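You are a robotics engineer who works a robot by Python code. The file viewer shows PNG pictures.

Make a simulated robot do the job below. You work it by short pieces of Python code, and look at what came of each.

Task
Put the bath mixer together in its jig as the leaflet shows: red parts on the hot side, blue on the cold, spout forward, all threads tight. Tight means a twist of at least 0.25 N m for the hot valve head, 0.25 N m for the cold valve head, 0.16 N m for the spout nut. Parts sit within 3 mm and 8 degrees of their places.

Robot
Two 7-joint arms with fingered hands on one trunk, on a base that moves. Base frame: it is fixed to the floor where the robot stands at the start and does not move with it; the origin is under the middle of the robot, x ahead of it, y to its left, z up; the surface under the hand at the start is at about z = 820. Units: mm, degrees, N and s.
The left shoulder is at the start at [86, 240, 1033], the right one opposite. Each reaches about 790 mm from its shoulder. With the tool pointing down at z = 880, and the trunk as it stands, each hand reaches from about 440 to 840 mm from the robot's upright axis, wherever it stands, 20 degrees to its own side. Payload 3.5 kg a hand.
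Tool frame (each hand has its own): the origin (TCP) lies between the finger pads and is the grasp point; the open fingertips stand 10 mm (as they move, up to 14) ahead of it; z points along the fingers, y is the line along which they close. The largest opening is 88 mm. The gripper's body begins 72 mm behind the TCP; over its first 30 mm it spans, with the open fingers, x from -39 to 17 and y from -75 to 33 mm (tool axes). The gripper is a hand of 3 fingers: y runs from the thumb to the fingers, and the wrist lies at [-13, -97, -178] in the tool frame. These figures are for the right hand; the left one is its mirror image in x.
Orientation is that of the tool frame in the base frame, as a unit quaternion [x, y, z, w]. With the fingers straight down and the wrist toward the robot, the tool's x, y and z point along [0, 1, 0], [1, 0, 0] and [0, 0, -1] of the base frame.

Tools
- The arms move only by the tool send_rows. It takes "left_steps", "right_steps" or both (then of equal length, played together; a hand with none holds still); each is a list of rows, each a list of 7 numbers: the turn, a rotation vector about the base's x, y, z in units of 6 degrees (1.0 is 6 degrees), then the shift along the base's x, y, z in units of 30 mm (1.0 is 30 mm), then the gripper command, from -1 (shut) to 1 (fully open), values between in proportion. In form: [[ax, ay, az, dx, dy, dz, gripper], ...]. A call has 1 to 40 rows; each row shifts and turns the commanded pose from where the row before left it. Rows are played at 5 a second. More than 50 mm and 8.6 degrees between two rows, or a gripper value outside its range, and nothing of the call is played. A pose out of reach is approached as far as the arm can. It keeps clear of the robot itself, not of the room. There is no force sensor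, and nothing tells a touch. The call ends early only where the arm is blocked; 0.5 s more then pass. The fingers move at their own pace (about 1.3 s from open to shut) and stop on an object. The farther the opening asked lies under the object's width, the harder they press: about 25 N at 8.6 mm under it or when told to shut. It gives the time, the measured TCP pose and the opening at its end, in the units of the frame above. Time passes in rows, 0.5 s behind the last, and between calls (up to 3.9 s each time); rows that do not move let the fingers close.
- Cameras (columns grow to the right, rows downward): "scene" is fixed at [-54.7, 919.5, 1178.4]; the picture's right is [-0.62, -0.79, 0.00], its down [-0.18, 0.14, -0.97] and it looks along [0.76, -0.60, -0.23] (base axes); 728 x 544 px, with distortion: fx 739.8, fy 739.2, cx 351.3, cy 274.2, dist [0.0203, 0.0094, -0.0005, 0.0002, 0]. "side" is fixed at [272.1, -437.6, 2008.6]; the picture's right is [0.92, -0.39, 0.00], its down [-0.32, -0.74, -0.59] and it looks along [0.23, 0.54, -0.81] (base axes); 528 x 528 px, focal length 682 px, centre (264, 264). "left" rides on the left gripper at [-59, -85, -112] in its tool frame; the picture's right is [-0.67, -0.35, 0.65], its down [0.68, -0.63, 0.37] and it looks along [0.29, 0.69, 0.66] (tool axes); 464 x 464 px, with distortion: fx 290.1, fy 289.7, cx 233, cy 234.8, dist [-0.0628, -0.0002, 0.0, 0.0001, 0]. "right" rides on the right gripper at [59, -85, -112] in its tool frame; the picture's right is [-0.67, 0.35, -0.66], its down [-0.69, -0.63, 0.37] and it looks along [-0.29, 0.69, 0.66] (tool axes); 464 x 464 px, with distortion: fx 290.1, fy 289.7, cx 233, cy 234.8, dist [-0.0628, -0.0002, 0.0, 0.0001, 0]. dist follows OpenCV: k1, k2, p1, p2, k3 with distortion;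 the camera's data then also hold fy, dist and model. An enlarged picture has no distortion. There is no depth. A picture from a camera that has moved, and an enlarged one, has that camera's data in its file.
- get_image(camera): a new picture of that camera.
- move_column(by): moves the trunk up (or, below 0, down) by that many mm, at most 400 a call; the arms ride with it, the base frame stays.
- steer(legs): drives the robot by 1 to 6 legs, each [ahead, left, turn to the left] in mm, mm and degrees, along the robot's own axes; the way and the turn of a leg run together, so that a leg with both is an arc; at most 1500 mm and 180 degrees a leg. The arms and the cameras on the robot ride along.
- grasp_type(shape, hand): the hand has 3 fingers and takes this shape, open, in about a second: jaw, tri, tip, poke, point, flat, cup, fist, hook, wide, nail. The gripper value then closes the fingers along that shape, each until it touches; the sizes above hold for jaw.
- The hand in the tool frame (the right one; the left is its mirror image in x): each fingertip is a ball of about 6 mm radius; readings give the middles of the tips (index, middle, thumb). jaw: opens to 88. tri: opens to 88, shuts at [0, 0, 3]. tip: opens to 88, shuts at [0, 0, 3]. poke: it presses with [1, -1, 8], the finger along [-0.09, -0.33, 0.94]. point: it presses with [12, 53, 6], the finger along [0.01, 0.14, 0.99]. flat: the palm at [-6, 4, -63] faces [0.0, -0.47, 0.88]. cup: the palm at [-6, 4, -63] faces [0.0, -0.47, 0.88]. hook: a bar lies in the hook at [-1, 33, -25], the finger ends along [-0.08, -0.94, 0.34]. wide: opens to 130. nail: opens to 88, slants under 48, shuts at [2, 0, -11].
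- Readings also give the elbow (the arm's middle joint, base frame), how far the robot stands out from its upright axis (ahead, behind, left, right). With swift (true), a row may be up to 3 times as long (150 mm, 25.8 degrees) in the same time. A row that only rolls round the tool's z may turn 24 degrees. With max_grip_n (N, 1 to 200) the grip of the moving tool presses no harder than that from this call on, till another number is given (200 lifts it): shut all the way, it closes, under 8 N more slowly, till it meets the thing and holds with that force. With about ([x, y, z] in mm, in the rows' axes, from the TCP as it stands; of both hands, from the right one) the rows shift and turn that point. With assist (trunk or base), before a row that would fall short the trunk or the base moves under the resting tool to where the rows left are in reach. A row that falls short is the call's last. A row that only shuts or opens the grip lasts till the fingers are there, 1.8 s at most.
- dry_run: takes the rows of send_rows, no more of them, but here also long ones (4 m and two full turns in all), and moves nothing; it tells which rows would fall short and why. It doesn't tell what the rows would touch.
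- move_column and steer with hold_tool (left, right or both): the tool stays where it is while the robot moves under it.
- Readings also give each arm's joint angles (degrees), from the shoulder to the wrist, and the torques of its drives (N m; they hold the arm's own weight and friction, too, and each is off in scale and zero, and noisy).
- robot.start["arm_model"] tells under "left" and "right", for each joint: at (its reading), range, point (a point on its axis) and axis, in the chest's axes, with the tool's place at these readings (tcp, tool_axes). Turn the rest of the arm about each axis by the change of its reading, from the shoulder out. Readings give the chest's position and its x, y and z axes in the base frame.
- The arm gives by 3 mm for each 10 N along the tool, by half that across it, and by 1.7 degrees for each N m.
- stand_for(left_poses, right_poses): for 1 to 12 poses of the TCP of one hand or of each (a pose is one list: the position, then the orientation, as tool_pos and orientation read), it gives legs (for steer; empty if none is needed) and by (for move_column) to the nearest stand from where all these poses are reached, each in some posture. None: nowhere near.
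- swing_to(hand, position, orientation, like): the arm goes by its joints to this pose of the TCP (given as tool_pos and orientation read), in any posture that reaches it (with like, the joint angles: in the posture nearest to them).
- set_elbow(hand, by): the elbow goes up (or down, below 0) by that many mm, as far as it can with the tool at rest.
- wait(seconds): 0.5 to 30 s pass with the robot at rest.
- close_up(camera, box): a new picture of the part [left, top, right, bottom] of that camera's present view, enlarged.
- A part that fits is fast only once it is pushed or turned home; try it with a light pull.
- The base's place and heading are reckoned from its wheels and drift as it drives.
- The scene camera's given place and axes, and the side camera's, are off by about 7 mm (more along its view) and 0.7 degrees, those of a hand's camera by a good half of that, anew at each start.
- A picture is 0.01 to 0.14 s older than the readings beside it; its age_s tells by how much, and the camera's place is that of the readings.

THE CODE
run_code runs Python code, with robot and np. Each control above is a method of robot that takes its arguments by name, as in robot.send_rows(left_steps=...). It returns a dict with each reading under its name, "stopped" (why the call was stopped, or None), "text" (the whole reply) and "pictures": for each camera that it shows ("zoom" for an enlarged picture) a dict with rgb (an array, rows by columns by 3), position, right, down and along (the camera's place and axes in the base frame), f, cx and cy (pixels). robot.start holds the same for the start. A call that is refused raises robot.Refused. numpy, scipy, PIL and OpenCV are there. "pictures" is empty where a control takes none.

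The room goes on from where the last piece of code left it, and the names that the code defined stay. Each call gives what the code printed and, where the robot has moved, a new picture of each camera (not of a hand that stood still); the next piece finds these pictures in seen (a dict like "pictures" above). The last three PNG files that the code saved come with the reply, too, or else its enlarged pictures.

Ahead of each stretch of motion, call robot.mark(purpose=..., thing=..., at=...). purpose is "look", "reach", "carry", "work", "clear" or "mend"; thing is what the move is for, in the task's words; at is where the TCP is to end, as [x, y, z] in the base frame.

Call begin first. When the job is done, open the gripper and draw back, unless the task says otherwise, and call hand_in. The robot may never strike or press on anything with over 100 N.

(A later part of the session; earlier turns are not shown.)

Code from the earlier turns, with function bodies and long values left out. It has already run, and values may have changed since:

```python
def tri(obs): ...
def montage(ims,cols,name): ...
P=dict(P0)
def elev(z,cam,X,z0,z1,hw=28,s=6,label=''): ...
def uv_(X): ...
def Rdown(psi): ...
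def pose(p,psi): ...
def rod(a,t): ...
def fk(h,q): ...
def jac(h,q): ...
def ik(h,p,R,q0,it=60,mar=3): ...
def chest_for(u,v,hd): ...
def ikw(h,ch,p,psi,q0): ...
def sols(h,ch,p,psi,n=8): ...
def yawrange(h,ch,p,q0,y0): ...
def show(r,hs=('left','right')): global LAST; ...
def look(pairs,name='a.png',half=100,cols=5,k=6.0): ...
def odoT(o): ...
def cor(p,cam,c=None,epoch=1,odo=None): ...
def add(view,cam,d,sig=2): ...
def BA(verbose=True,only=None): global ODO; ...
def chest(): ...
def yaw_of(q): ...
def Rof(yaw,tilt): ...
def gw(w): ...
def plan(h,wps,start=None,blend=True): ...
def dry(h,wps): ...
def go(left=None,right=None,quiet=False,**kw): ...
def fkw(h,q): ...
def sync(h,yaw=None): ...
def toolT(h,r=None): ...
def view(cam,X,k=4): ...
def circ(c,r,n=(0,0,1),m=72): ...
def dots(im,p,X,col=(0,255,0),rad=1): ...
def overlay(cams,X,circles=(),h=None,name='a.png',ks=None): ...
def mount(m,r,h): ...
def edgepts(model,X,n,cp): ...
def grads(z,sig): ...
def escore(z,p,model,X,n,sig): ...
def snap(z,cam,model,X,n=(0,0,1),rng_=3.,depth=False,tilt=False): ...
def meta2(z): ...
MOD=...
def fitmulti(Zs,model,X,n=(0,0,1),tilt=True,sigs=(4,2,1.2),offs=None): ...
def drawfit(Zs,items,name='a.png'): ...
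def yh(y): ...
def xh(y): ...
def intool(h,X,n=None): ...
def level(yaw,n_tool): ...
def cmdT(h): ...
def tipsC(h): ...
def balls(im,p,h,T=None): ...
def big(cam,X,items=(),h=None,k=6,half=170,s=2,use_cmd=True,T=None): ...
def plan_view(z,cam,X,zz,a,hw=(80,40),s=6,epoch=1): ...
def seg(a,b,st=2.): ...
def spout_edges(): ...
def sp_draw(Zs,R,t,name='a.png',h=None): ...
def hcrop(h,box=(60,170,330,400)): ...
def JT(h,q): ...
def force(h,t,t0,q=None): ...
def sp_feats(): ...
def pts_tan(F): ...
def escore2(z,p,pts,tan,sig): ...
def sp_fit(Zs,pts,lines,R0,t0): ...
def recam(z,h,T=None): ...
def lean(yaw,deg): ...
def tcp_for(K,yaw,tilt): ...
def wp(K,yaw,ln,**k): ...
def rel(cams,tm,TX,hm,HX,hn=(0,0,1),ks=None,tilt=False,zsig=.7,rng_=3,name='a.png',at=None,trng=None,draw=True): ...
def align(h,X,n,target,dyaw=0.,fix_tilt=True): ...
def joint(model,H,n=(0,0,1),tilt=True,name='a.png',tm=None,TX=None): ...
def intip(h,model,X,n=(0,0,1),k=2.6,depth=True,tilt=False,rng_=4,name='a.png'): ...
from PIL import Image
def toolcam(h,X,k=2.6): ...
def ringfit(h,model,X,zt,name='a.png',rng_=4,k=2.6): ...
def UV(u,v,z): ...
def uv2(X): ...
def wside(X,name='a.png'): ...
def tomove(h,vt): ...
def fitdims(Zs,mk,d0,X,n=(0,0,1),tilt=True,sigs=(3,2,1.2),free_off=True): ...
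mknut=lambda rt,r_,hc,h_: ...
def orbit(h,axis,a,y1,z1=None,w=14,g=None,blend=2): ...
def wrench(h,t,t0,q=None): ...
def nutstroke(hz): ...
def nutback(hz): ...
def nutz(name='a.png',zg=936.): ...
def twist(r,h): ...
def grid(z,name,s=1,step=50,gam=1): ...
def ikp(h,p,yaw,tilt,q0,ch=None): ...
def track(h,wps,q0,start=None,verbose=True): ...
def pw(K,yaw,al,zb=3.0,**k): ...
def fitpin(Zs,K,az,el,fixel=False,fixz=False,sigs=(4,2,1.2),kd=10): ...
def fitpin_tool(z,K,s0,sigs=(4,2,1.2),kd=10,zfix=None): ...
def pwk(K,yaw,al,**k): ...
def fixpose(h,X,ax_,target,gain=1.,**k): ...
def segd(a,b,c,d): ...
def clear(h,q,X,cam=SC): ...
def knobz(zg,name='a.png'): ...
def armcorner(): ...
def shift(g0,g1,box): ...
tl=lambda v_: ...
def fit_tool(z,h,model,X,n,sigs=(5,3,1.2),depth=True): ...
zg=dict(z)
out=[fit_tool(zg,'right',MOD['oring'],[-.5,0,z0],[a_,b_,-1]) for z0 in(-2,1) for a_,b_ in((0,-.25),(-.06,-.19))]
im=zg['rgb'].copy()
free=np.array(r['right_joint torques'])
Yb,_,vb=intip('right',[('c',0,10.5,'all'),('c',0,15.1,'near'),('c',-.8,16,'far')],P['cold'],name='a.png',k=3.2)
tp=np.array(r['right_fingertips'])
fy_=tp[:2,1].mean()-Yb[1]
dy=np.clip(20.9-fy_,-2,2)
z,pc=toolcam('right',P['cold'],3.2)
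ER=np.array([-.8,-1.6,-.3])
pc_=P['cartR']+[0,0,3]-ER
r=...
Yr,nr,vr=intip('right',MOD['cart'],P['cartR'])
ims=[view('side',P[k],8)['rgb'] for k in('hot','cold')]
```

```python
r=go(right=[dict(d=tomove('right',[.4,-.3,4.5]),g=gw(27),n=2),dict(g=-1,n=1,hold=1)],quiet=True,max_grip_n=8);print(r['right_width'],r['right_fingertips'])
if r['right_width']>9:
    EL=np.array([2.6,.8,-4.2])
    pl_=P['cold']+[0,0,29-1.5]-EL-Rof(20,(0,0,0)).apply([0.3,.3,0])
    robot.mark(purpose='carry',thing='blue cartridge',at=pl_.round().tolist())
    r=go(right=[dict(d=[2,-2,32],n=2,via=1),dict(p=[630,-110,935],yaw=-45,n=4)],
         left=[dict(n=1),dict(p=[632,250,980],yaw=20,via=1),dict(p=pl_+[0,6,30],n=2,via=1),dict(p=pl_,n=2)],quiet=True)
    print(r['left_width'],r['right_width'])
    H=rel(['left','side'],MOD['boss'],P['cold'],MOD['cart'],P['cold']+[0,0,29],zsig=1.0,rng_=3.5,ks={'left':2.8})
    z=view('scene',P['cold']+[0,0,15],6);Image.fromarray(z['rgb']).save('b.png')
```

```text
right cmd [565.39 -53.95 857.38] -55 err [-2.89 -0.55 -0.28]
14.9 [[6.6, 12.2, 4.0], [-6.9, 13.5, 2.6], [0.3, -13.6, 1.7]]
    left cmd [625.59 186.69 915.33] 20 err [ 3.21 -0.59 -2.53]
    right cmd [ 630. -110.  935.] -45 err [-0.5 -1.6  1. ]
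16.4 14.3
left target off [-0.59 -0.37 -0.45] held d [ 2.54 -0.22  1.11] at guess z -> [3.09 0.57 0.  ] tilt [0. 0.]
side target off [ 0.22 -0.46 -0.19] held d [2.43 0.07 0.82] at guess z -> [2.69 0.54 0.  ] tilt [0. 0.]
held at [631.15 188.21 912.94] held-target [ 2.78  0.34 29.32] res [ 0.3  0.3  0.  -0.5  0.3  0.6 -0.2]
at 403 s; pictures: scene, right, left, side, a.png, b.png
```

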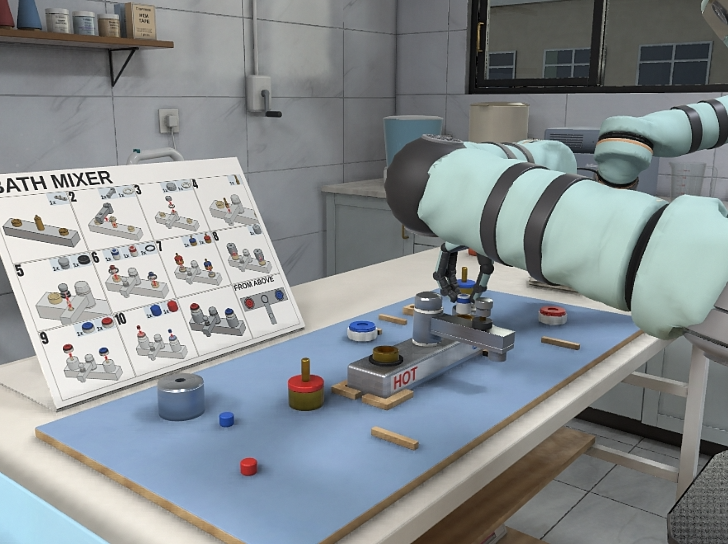

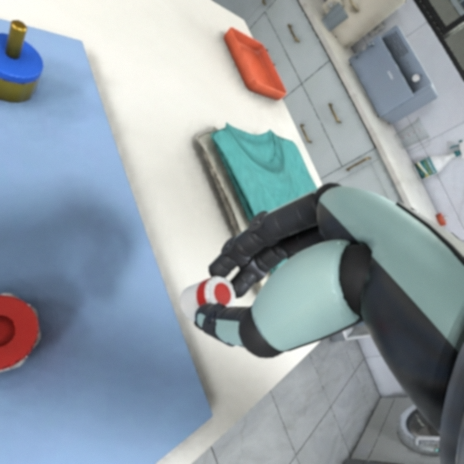

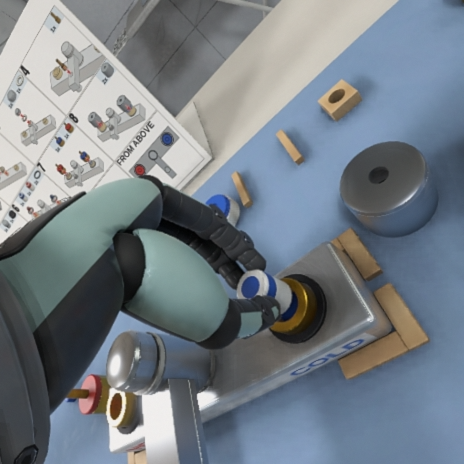

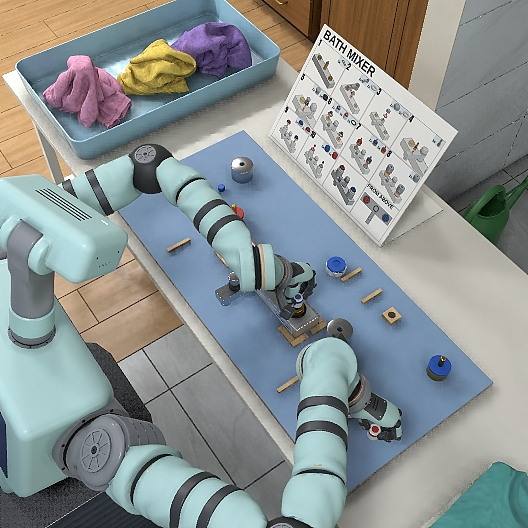

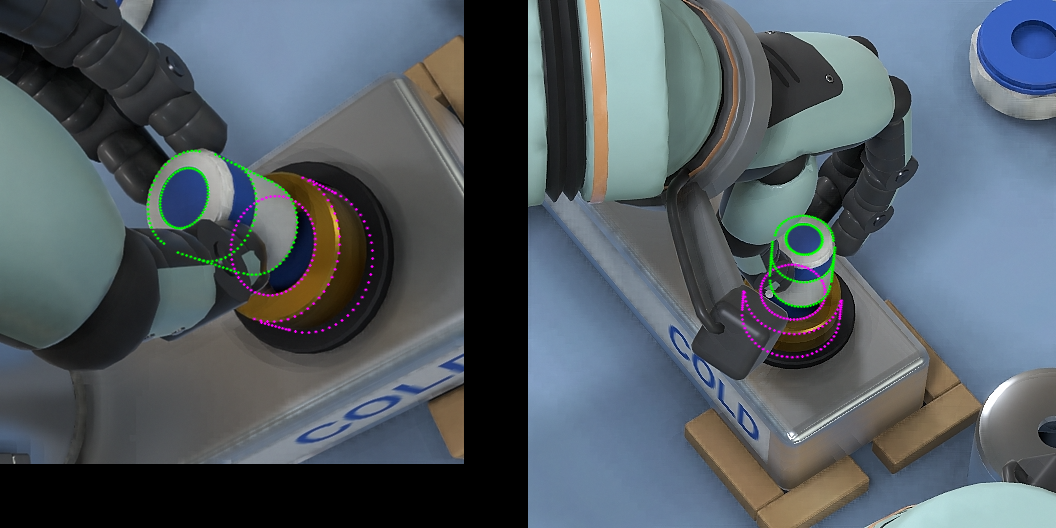

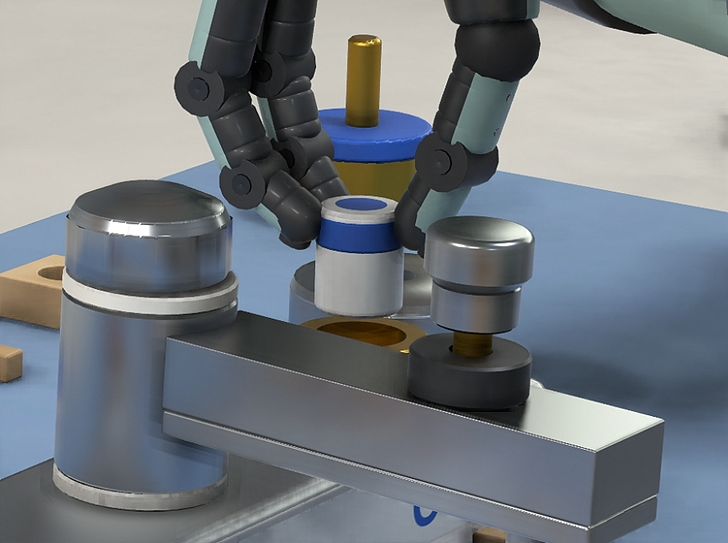

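```python
MOD['bosst']=[('c',0,10.5,'all'),('c',-.6,15.8,'far'),('c',-.3,15.3,'near')]
def rel2(spec,TX,hm,HX,hn=(0,0,1),tilt=True,name='a.png',rng_=3,at=None,trng=None,sigs=(3,1.5,1.2),pre=True):
    """spec: {cam:(target model,k)}; returns held origin (in target's calibrated frame) and axis"""
    TX=np.array(TX,float);HX=np.array(HX,float);Zs={};offs={};A=[[0,0,.5],[.1,0,0],[0,.1,0]];b=[0,0,0]
    for c,(tm,k) in spec.items():
        z=view(c,(TX+HX)/2 if at is None else at,k)
        if c in('left','right'): z=recam(z,c)
        Zs[c]=z;offs[c]=(snap(z,c,tm,TX,rng_=trng or(2.5 if c in('left','right') else 1.2))[0]-TX) if tm else np.zeros(3)
        if pre:
            H,_,(e1,e2,v)=snap(z,c,hm,HX+offs[c],hn,rng_=rng_);d=H-offs[c]-HX
            for e in(e1,e2): A.append(e/.3);b.append(d@e/.3)
    H0=HX+np.linalg.lstsq(np.array(A),np.array(b),rcond=None)[0]
    H,n=fitmulti(Zs,hm,H0,hn,tilt=tilt,sigs=sigs,offs=offs);ims=[]
    for c,z in Zs.items():
        pc=cor(meta2(z),c);im=(255*(z['rgb']/255.)**.75).astype(np.uint8)
        if spec[c][0]: dots(im,pc,edgepts(spec[c][0],TX+offs[c],(0,0,1),pc['position'])[0],(255,0,255),.7)
        dots(im,pc,edgepts(hm,H+offs[c],n,pc['position'])[0],(0,255,0),.7);ims.append(im[:,100:628] if c=='scene' else im)
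    montage(ims,len(ims),name);print('offs',{c:o.round(1).tolist() for c,o in offs.items()},'no tilt',(H0-TX).round(2),'held-target',(H-TX).round(2),'tilt',np.degrees(n[:2]).round(1));return H,n
H,n2=rel2({'left':(MOD['boss'],2.8),'scene':(MOD['bosst'],6),'side':(MOD['boss'],6)},P['cold'],MOD['cart'],H);print(H-25*n2-P['cold'])
```

```text
offs {'left': [-0.6, -0.4, -0.5], 'scene': [0.0, 0.1, -0.2], 'side': [0.2, -0.4, -0.2]} no tilt [ 2.07 -0.75 30.91] held-target [ 2.13 -0.71 30.94] tilt [ 0.6 -0.1]
[ 1.86 -0.67  5.94]
at 403 s; pictures: a.png
```

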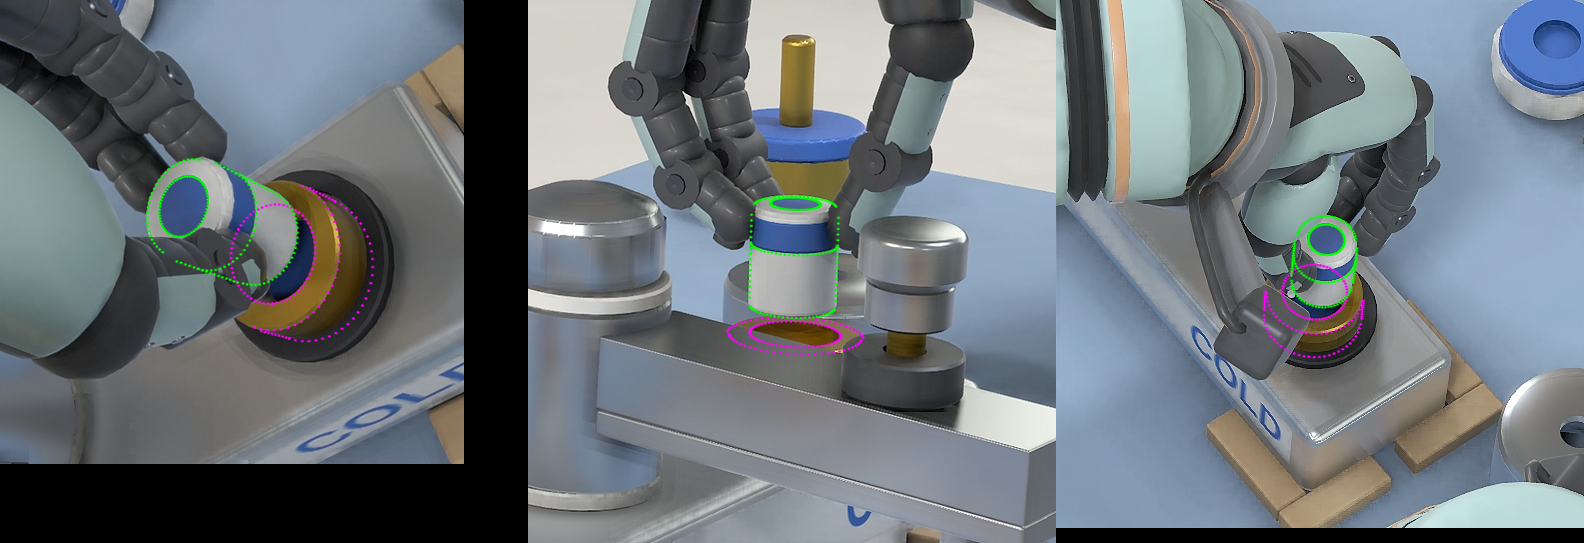

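```python
spec={'left':(MOD['boss'],2.8),'scene':(MOD['bosst'],6),'side':(MOD['boss'],6)}
r=go(left=[dict(d=[-1.9,.7,-3.5],n=2)],quiet=True);free=np.array(r['left_joint torques'])
H,n2=rel2(spec,P['cold'],MOD['cart'],P['cold']+[0,0,27.4],name='b.png',rng_=1.5);e=H-25*n2-P['cold'];print(e)
if np.hypot(*e[:2])<1.5:
    r=go(left=[dict(d=[-e[0],-e[1],-.7],n=1),dict(d=[0,0,-e[2]+.7-3.5],n=2)],quiet=True);F=force('left',r['left_joint torques'],free);print(F,r['left_fingertips'])
    if np.linalg.norm(F)<3.5:
        r=go(left=[dict(d=[0,0,-9],n=3)],quiet=True);F=force('left',r['left_joint torques'],free);print(F,r['left_fingertips'])
ims=[view(c,P['cold']+[0,0,8],k)['rgb'] for c,k in(('left',2.8),('scene',6),('side',6))];ims[1]=ims[1][:,100:628];montage(ims,3,'a.png')
```

```text
left cmd [623.69 187.39 911.83] 20 err [ 1.91  0.41 -3.23]
offs {'left': [-0.6, -0.7, -0.7], 'scene': [0.0, 0.1, -0.2], 'side': [0.0, -0.4, -0.2]} no tilt [-0.72  1.25 27.28] held-target [-0.7   1.22 27.28] tilt [ 0.3 -0.3]
[-0.81  1.37  2.28]
at 404 s; pictures: scene, left, side, b.png, a.png
```

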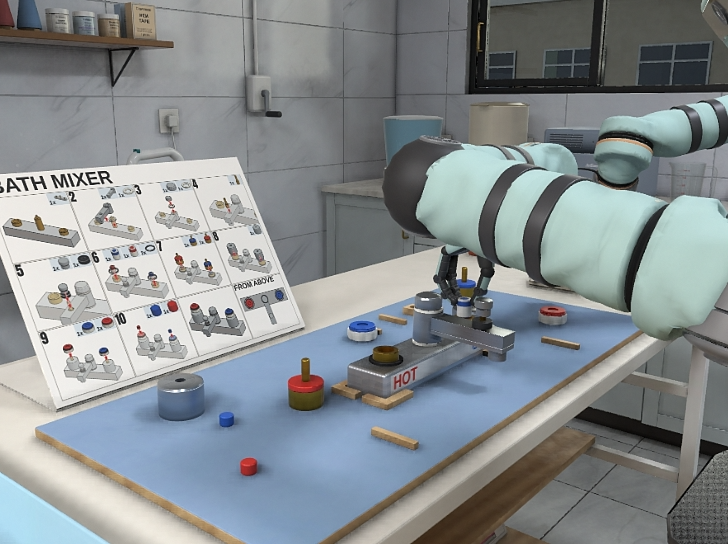

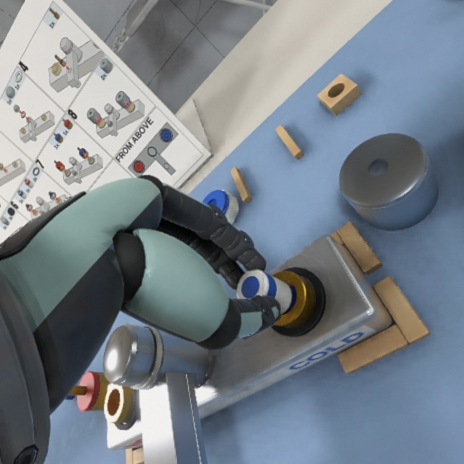

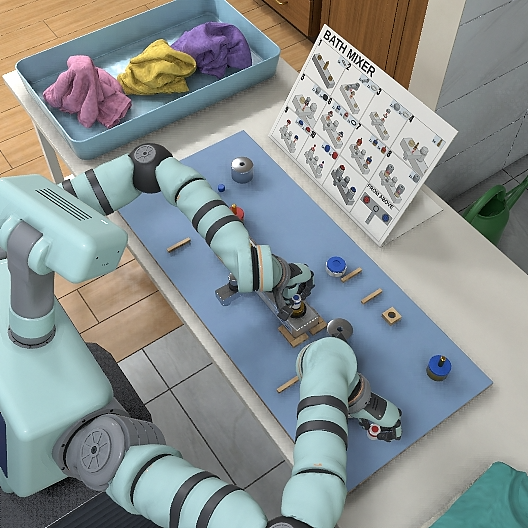

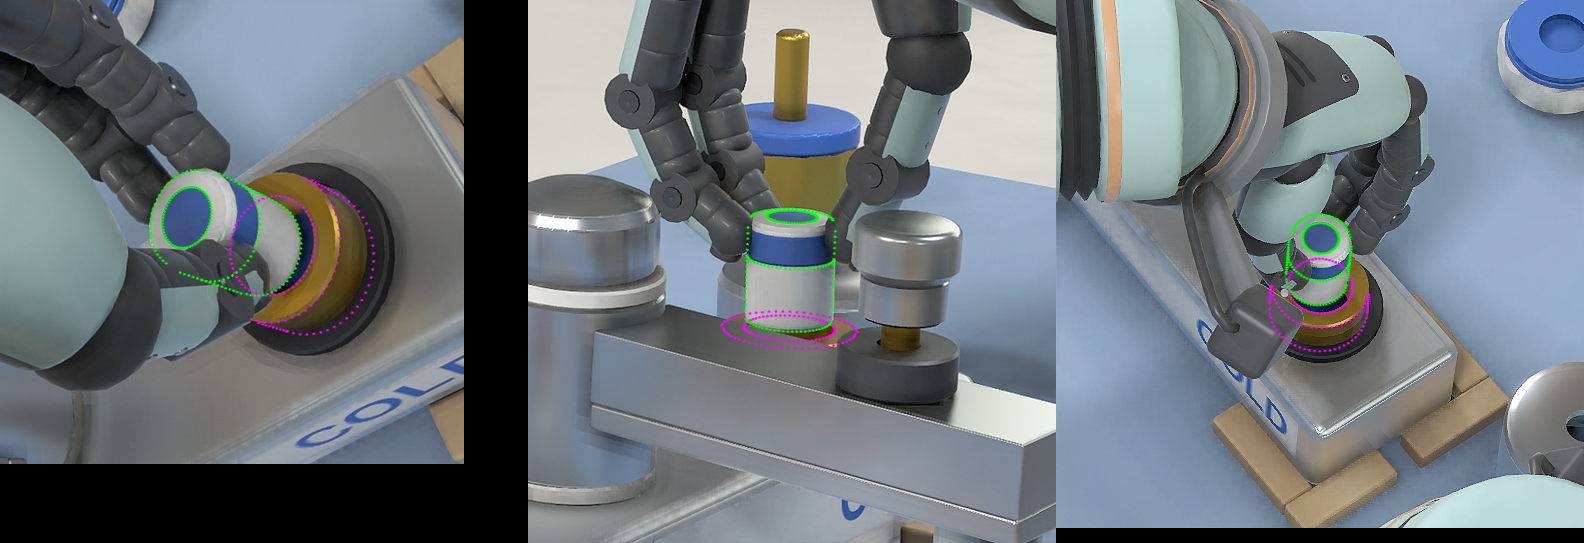

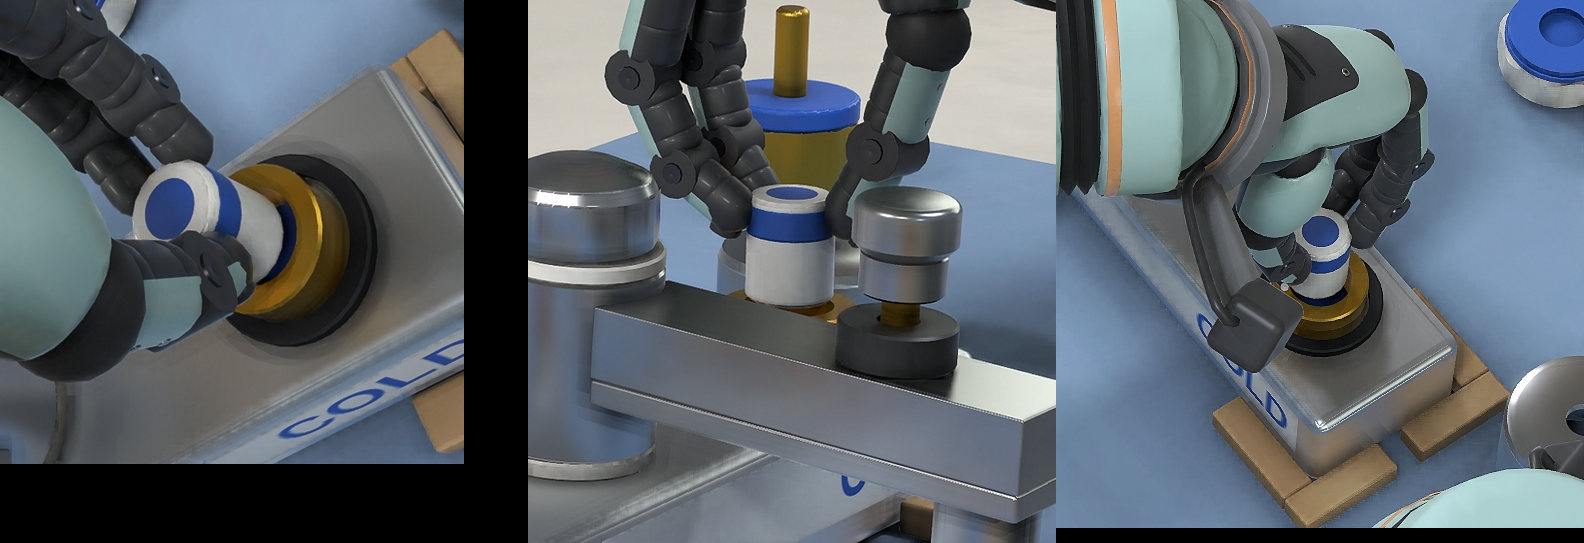

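```python
r=go(left=[dict(d=[.6,-1.0,-.6],n=1)],quiet=True);free=np.array(r['left_joint torques'])
H,n2=rel2(spec,P['cold'],MOD['cart'],P['cold']+[0,0,26.7],name='b.png',rng_=1.5);e=H-25*n2-P['cold'];print(e)
if np.hypot(*e[:2])<.9:
    r=go(left=[dict(d=[-.7*e[0],-.7*e[1],-e[2]-3.0],n=2)],quiet=True);F=force('left',r['left_joint torques'],free);print(F,r['left_fingertips'])
    if np.linalg.norm(F)<3.:
        r=go(left=[dict(d=[0,0,-9.5],n=3)],quiet=True);F=force('left',r['left_joint torques'],free);print(F,r['left_fingertips'])
ims=[view(c,P['cold']+[0,0,8],k)['rgb'] for c,k in(('left',2.8),('scene',6),('side',6))];ims[1]=ims[1][:,100:628];montage(ims,3,'a.png')
```

```text
left cmd [624.29 186.39 911.23] 20 err [ 3.91  1.01 -2.73]
offs {'left': [-0.0, -0.7, -0.4], 'scene': [0.1, 0.1, -0.2], 'side': [0.2, -0.4, -0.2]} no tilt [-0.37  0.95 27.21] held-target [-0.29  1.06 27.2 ] tilt [0.6 0.8]
[-0.55  0.71  2.2 ]
    left cmd [624.68 185.89 906.02] 20 err [ 2.22  1.61 -3.32]
[-0.69  0.11  0.63] [[-7.7, 13.3, 3.9], [8.0, 14.3, 4.1], [0.7, -11.9, 2.2]]
    left cmd [624.68 185.89 896.52] 20 err [ 2.82  0.81 -2.52]
[-0.42  0.36  0.75] [[-7.7, 13.3, 3.9], [8.0, 13.6, 3.0], [0.3, -12.5, 1.8]]
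at 406 s; pictures: scene, left, side, b.png, a.png
```

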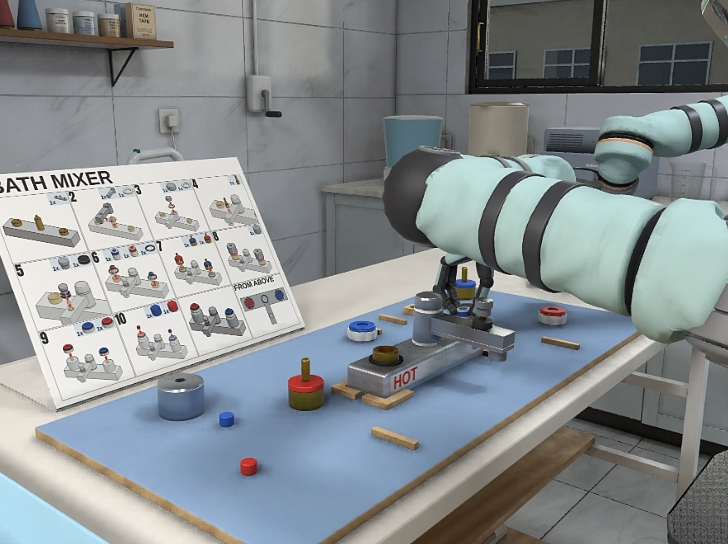

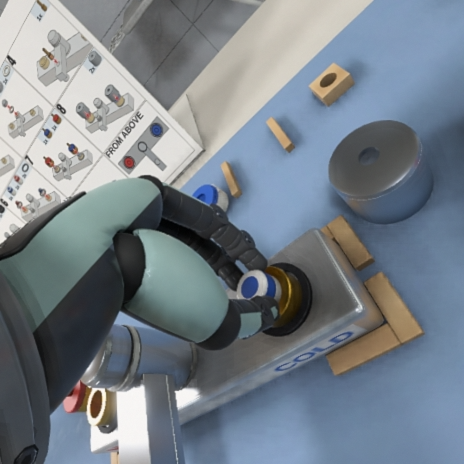

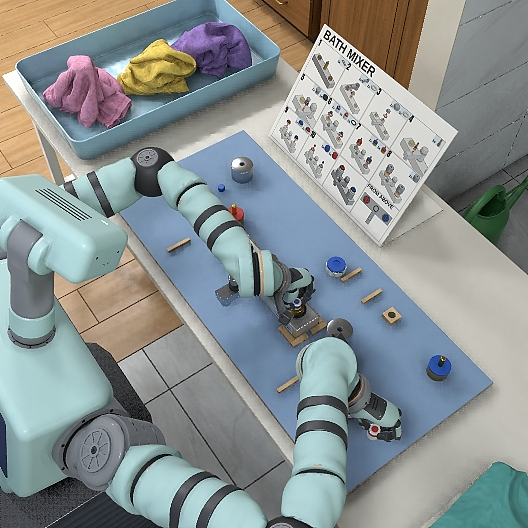

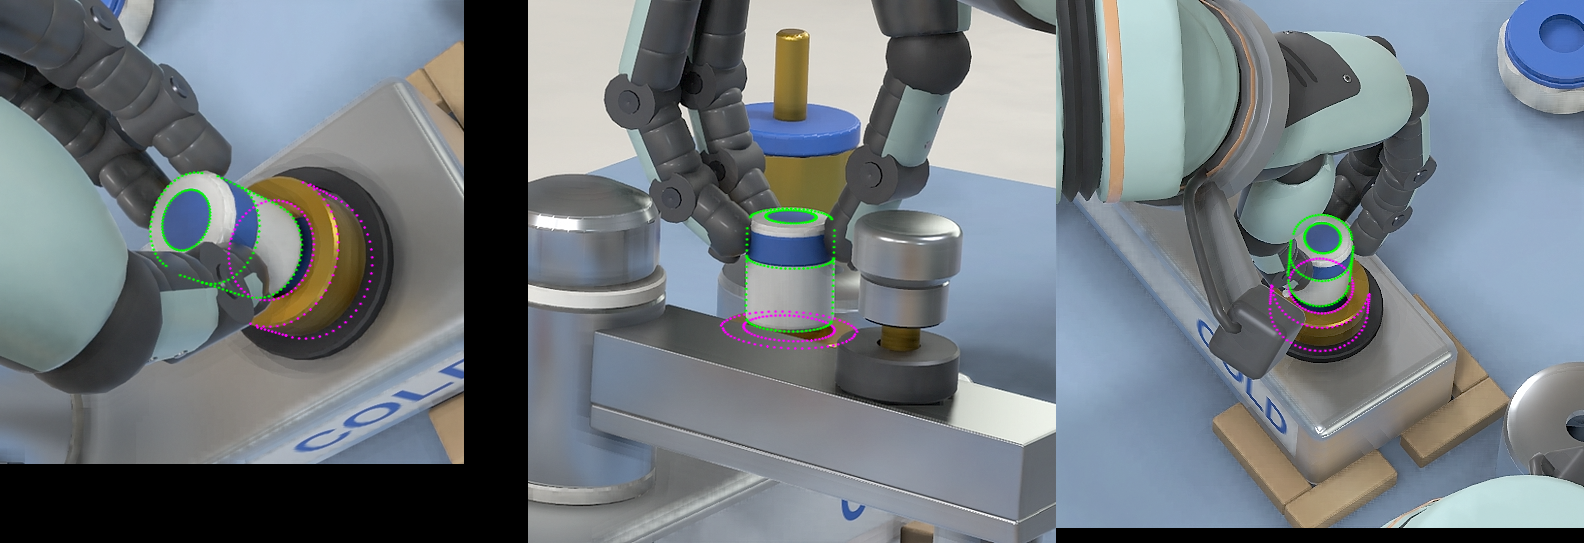

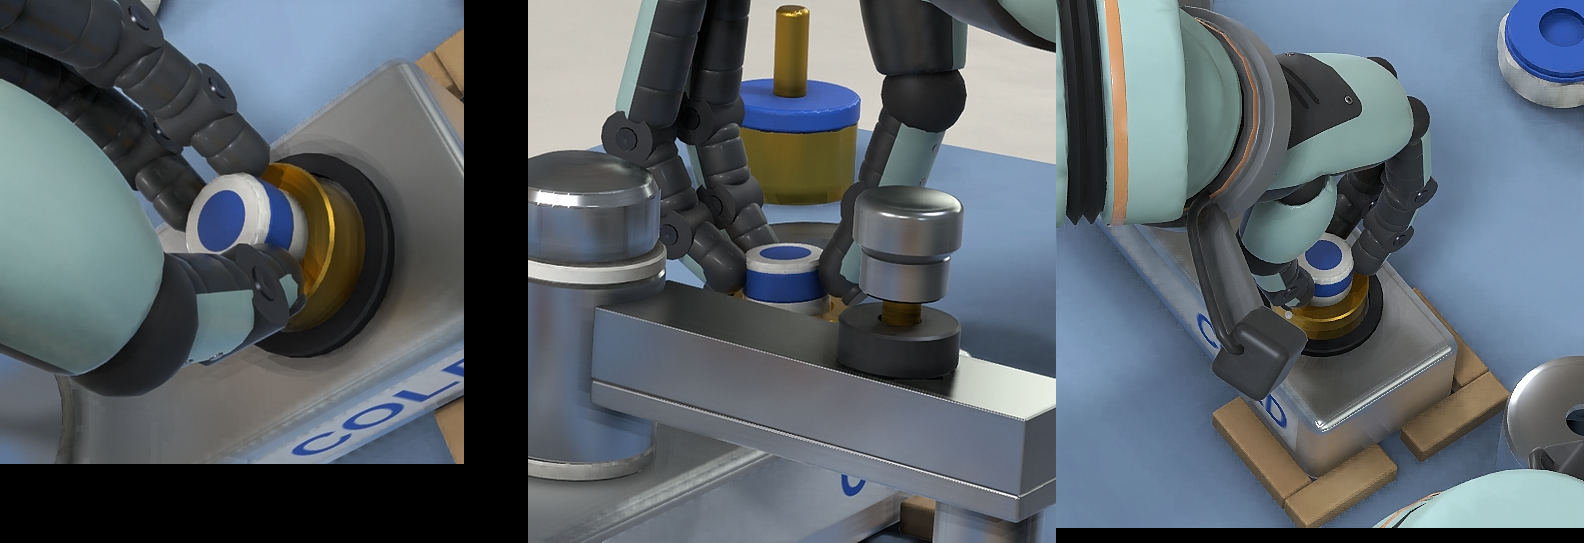

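```python
def topz(cam,model,X,rng_=1.5,name=None,k=6):
    z=view(cam,X,k);Y,nn,(e1,e2,v)=snap(z,cam,model,X,rng_=rng_);d=Y-X;d=d-v*(d[:2]@v[:2])/(v[:2]@v[:2])
    if name: im=z['rgb'].copy();pc=cor(meta2(z),cam);dots(im,pc,edgepts(model,Y,nn,pc['position'])[0][::2],rad=.6);Image.fromarray(im).save(name)
    return round(float(X[2]+d[2]),2)
MOD['cartt']=[('c',0,5.8,'all'),('c',-.6,9.4,'far'),('c',-9.7,10,'near'),('c',-2.6,10,'near')]
robot.mark(purpose='work',thing='blue cartridge',at=[625,186,892])
hz=topz('scene',MOD['cartt'],P['cold']+[0,0,12.5]);print(hz-883.6)
for i in range(3):
    r=go(left=[dict(d=[0,0,-2.0],n=1)],quiet=True);F=force('left',r['left_joint torques'],free);hz=topz('scene',MOD['cartt'],np.r_[P['cold'][:2],hz-.7],name='a.png');print(F,r['left_fingertips'],hz-883.6)
    if F[2]<-6: break
```

```text
12.220000000000027
    left cmd [624.68 185.89 894.52] 20 err [ 3.12  0.01 -2.62]
[-0.34 -0.04 -2.03] [[-7.7, 13.3, 3.9], [8.1, 12.8, 2.9], [0.3, -12.5, 1.8]] 11.480000000000018
    left cmd [624.68 185.89 892.52] 20 err [ 2.82  1.61 -1.42]
[-4.03  1.27 -6.64] [[-8.0, 11.5, 3.4], [7.0, 12.6, 3.2], [0.3, -12.5, 1.8]] 11.149999999999977
at 407 s; pictures: scene, side, a.png
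```

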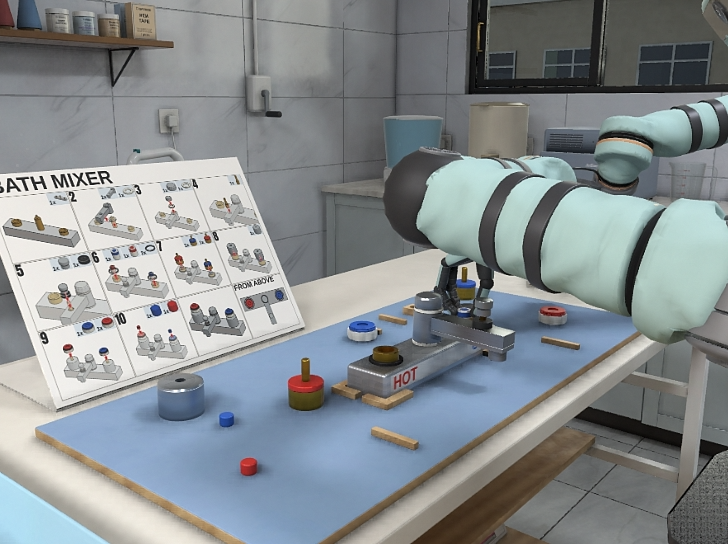

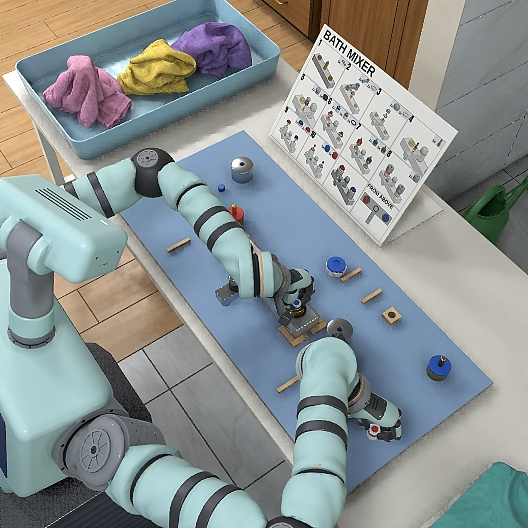

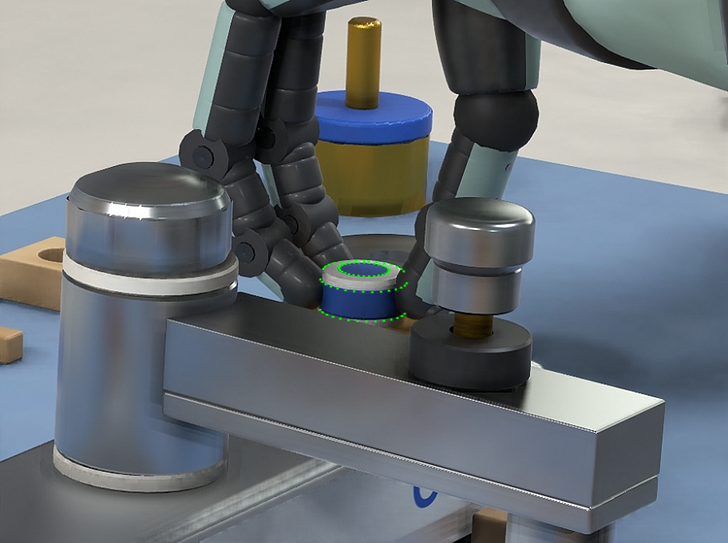

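```python
import inspect
from PIL import Image
for c in ['scene','side','left']:
    r=robot.get_image(camera=c)
    Image.fromarray(r['pictures'][c]['rgb']).save(f'{c}.png')
```

```text
at 407 s; pictures: scene.png, side.png, left.png
```

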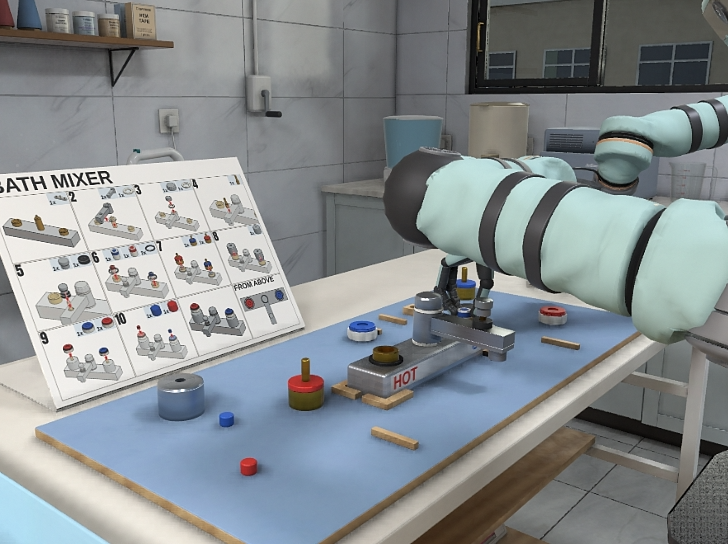

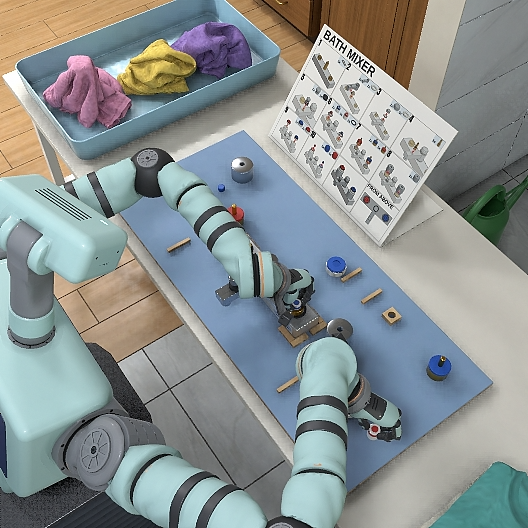

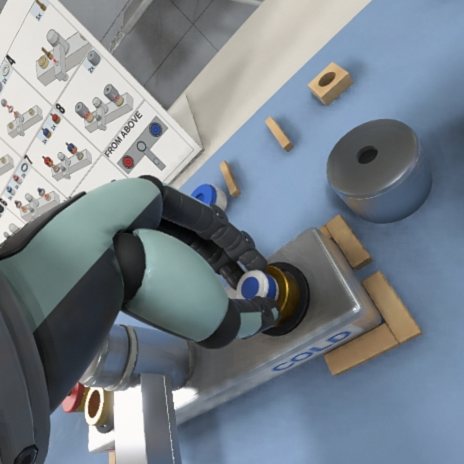

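```python
robot.mark(purpose='work',thing='blue cartridge',at=[624.7,185.9,898.5])
C=P['cold']
print('before', topz('side',MOD['cartt'],C+[0,0,11.1],name='b.png'))
r=go(left=[dict(d=[0,0,5.5],n=2,hold=1)],quiet=True)
print(r['left_tool_pos'],r['left_width'],force('left',r['left_joint torques'],free).round(1))
z=view('left',C+[0,0,8],5);Image.fromarray(z['rgb']).save('a.png')
z=view('side',C+[0,0,8],6);Image.fromarray(z['rgb']).save('c.png')
print(rel2({'left':(MOD['boss'],2.8),'side':(MOD['boss'],6)},C,MOD['cartt'],C+[0,0,12],tilt=False,name='d.png'))
```

```text
before 894.01
    left cmd [624.68 185.89 898.02] 20 err [ 2.52  1.41 -3.72]
[627.2, 187.3, 894.3] 14.3 [-1.7  0.4  1.2]
offs {'left': [-0.1, -0.5, -0.3], 'side': [0.9, 1.0, 0.8]} no tilt [-2.04 -2.88 15.38] held-target [-2.94 -4.46 17.44] tilt [0. 0.]
(array([625.44, 183.42, 901.07]), array([0., 0., 1.]))
at 408 s; pictures: scene, side, a.png, c.png, d.png
```

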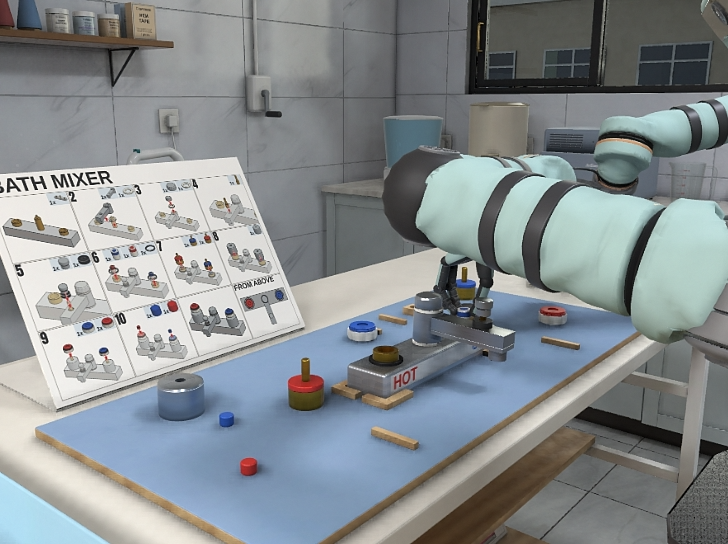

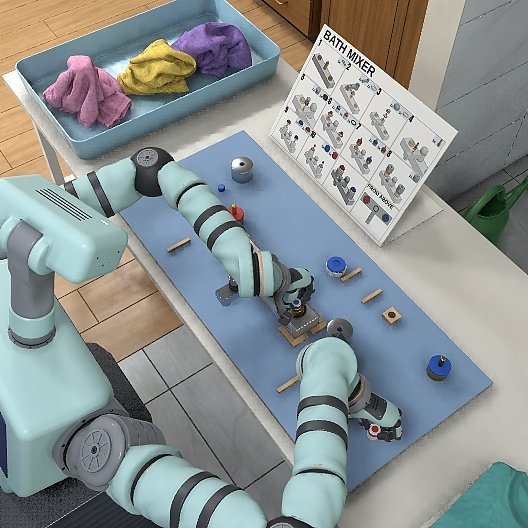

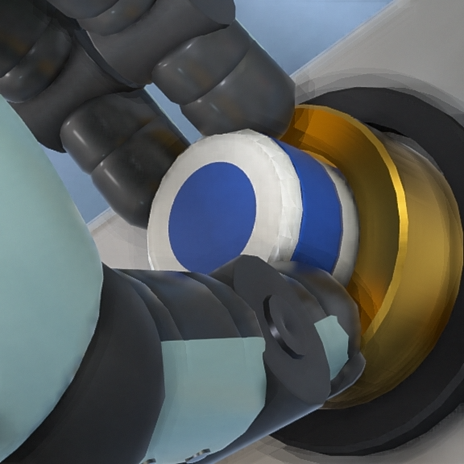

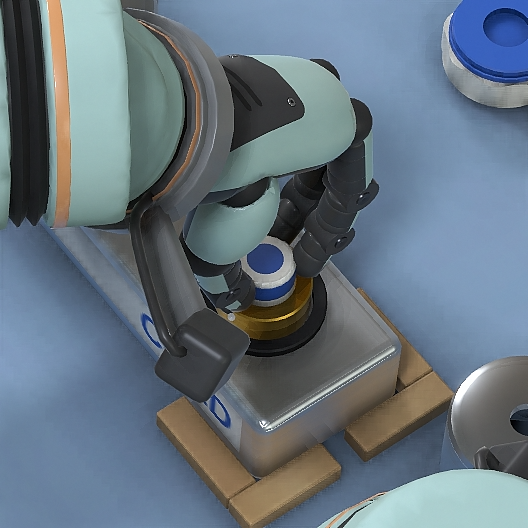

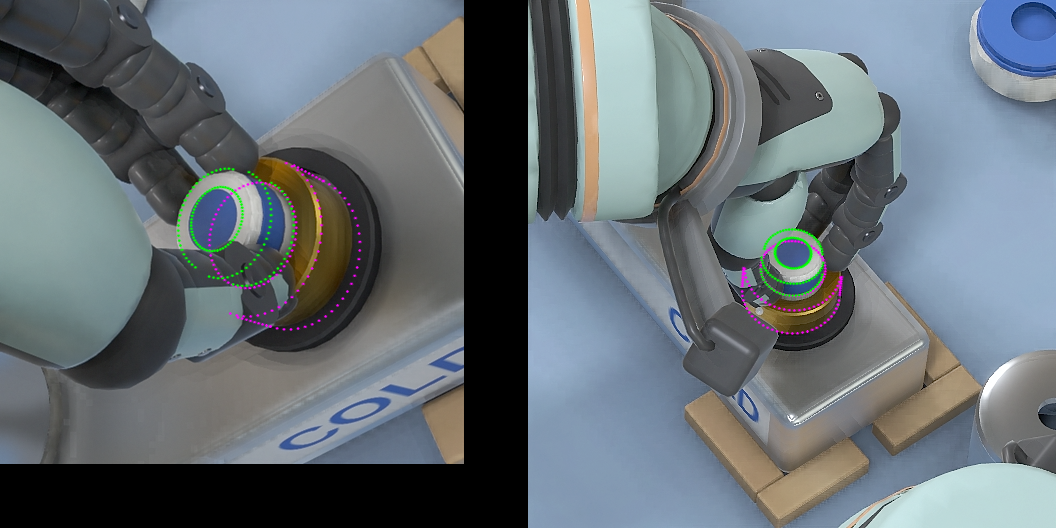

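```python
print('now', topz('side',MOD['cartt'],C+[0,0,13.5],name='b.png'))
ims=[]
for box in [[90,235,180,303],[160,222,240,290],[220,215,290,280],[15,245,115,330],[40,310,135,395],[115,295,195,370]]:
    r=robot.close_up(camera='scene',box=box);ims.append(r['pictures']['zoom']['rgb'])
print([i.shape for i in ims])
import cv2
ims=[cv2.resize(i,(640,520),interpolation=cv2.INTER_CUBIC) for i in ims]
Image.fromarray(np.vstack([np.hstack(ims[:3]),np.hstack(ims[3:])])).save('a.png')
```

```text
now 895.34
[(543, 728, 3), (543, 728, 3), (543, 728, 3), (543, 728, 3), (543, 728, 3), (543, 728, 3)]
at 408 s; pictures: b.png, a.png
```

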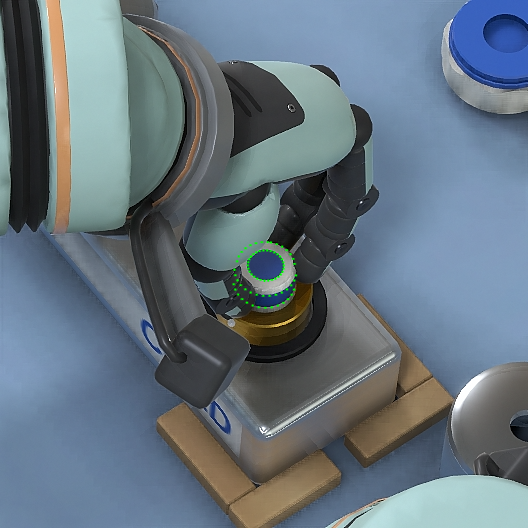

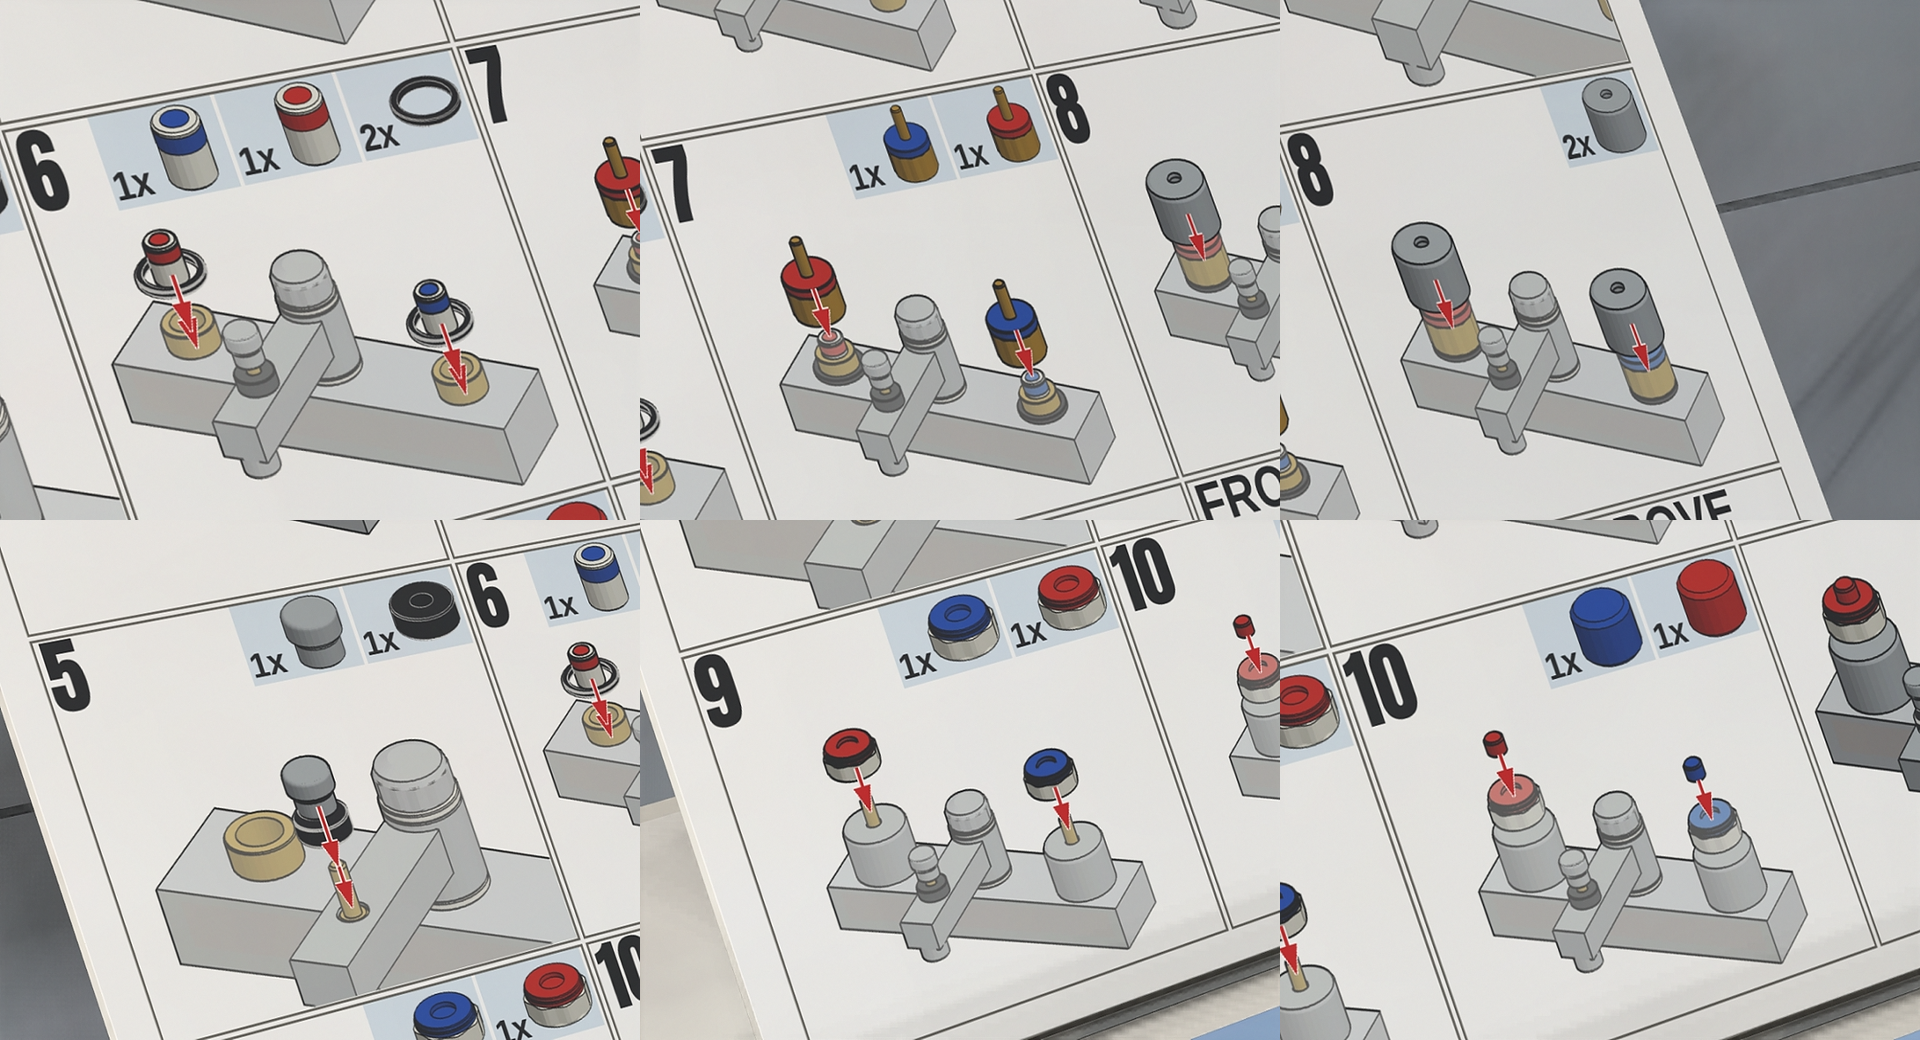

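```python
robot.mark(purpose='work',thing='blue cartridge',at=[624.7,185.9,890.5])
r=go(left=[dict(d=[-0.2,0,13],n=2,hold=1)],quiet=True,max_grip_n=15)
print(r['left_tool_pos'],r['left_width'],r['left_fingertips'],force('left',r['left_joint torques'],free).round(1))
print(rel2({'left':(MOD['boss'],2.8),'scene':(MOD['bosst'],6),'side':(MOD['boss'],6)},C,MOD['cart'],C+[0,0,26.5],tilt=True,name='d.png'))
```

```text
left cmd [624.48 185.89 911.02] 20 err [ 2.22  1.71 -3.42]
[626.7, 187.6, 907.6] 14.4 [[-7.0, 11.3, 2.5], [6.8, 13.8, 2.3], [-0.1, -13.0, 2.0]] [ 0.3  0.3 -0.5]
offs {'left': [-0.5, -0.7, -0.6], 'scene': [0.2, -0.5, 1.5], 'side': [0.1, -0.4, -0.2]} no tilt [-0.05  1.24 24.61] held-target [ 0.35  1.49 24.55] tilt [0.5 0.5]
(array([628.73, 189.37, 908.17]), array([0.01, 0.01, 1.  ]))
at 409 s; pictures: scene, left, side, d.png
```

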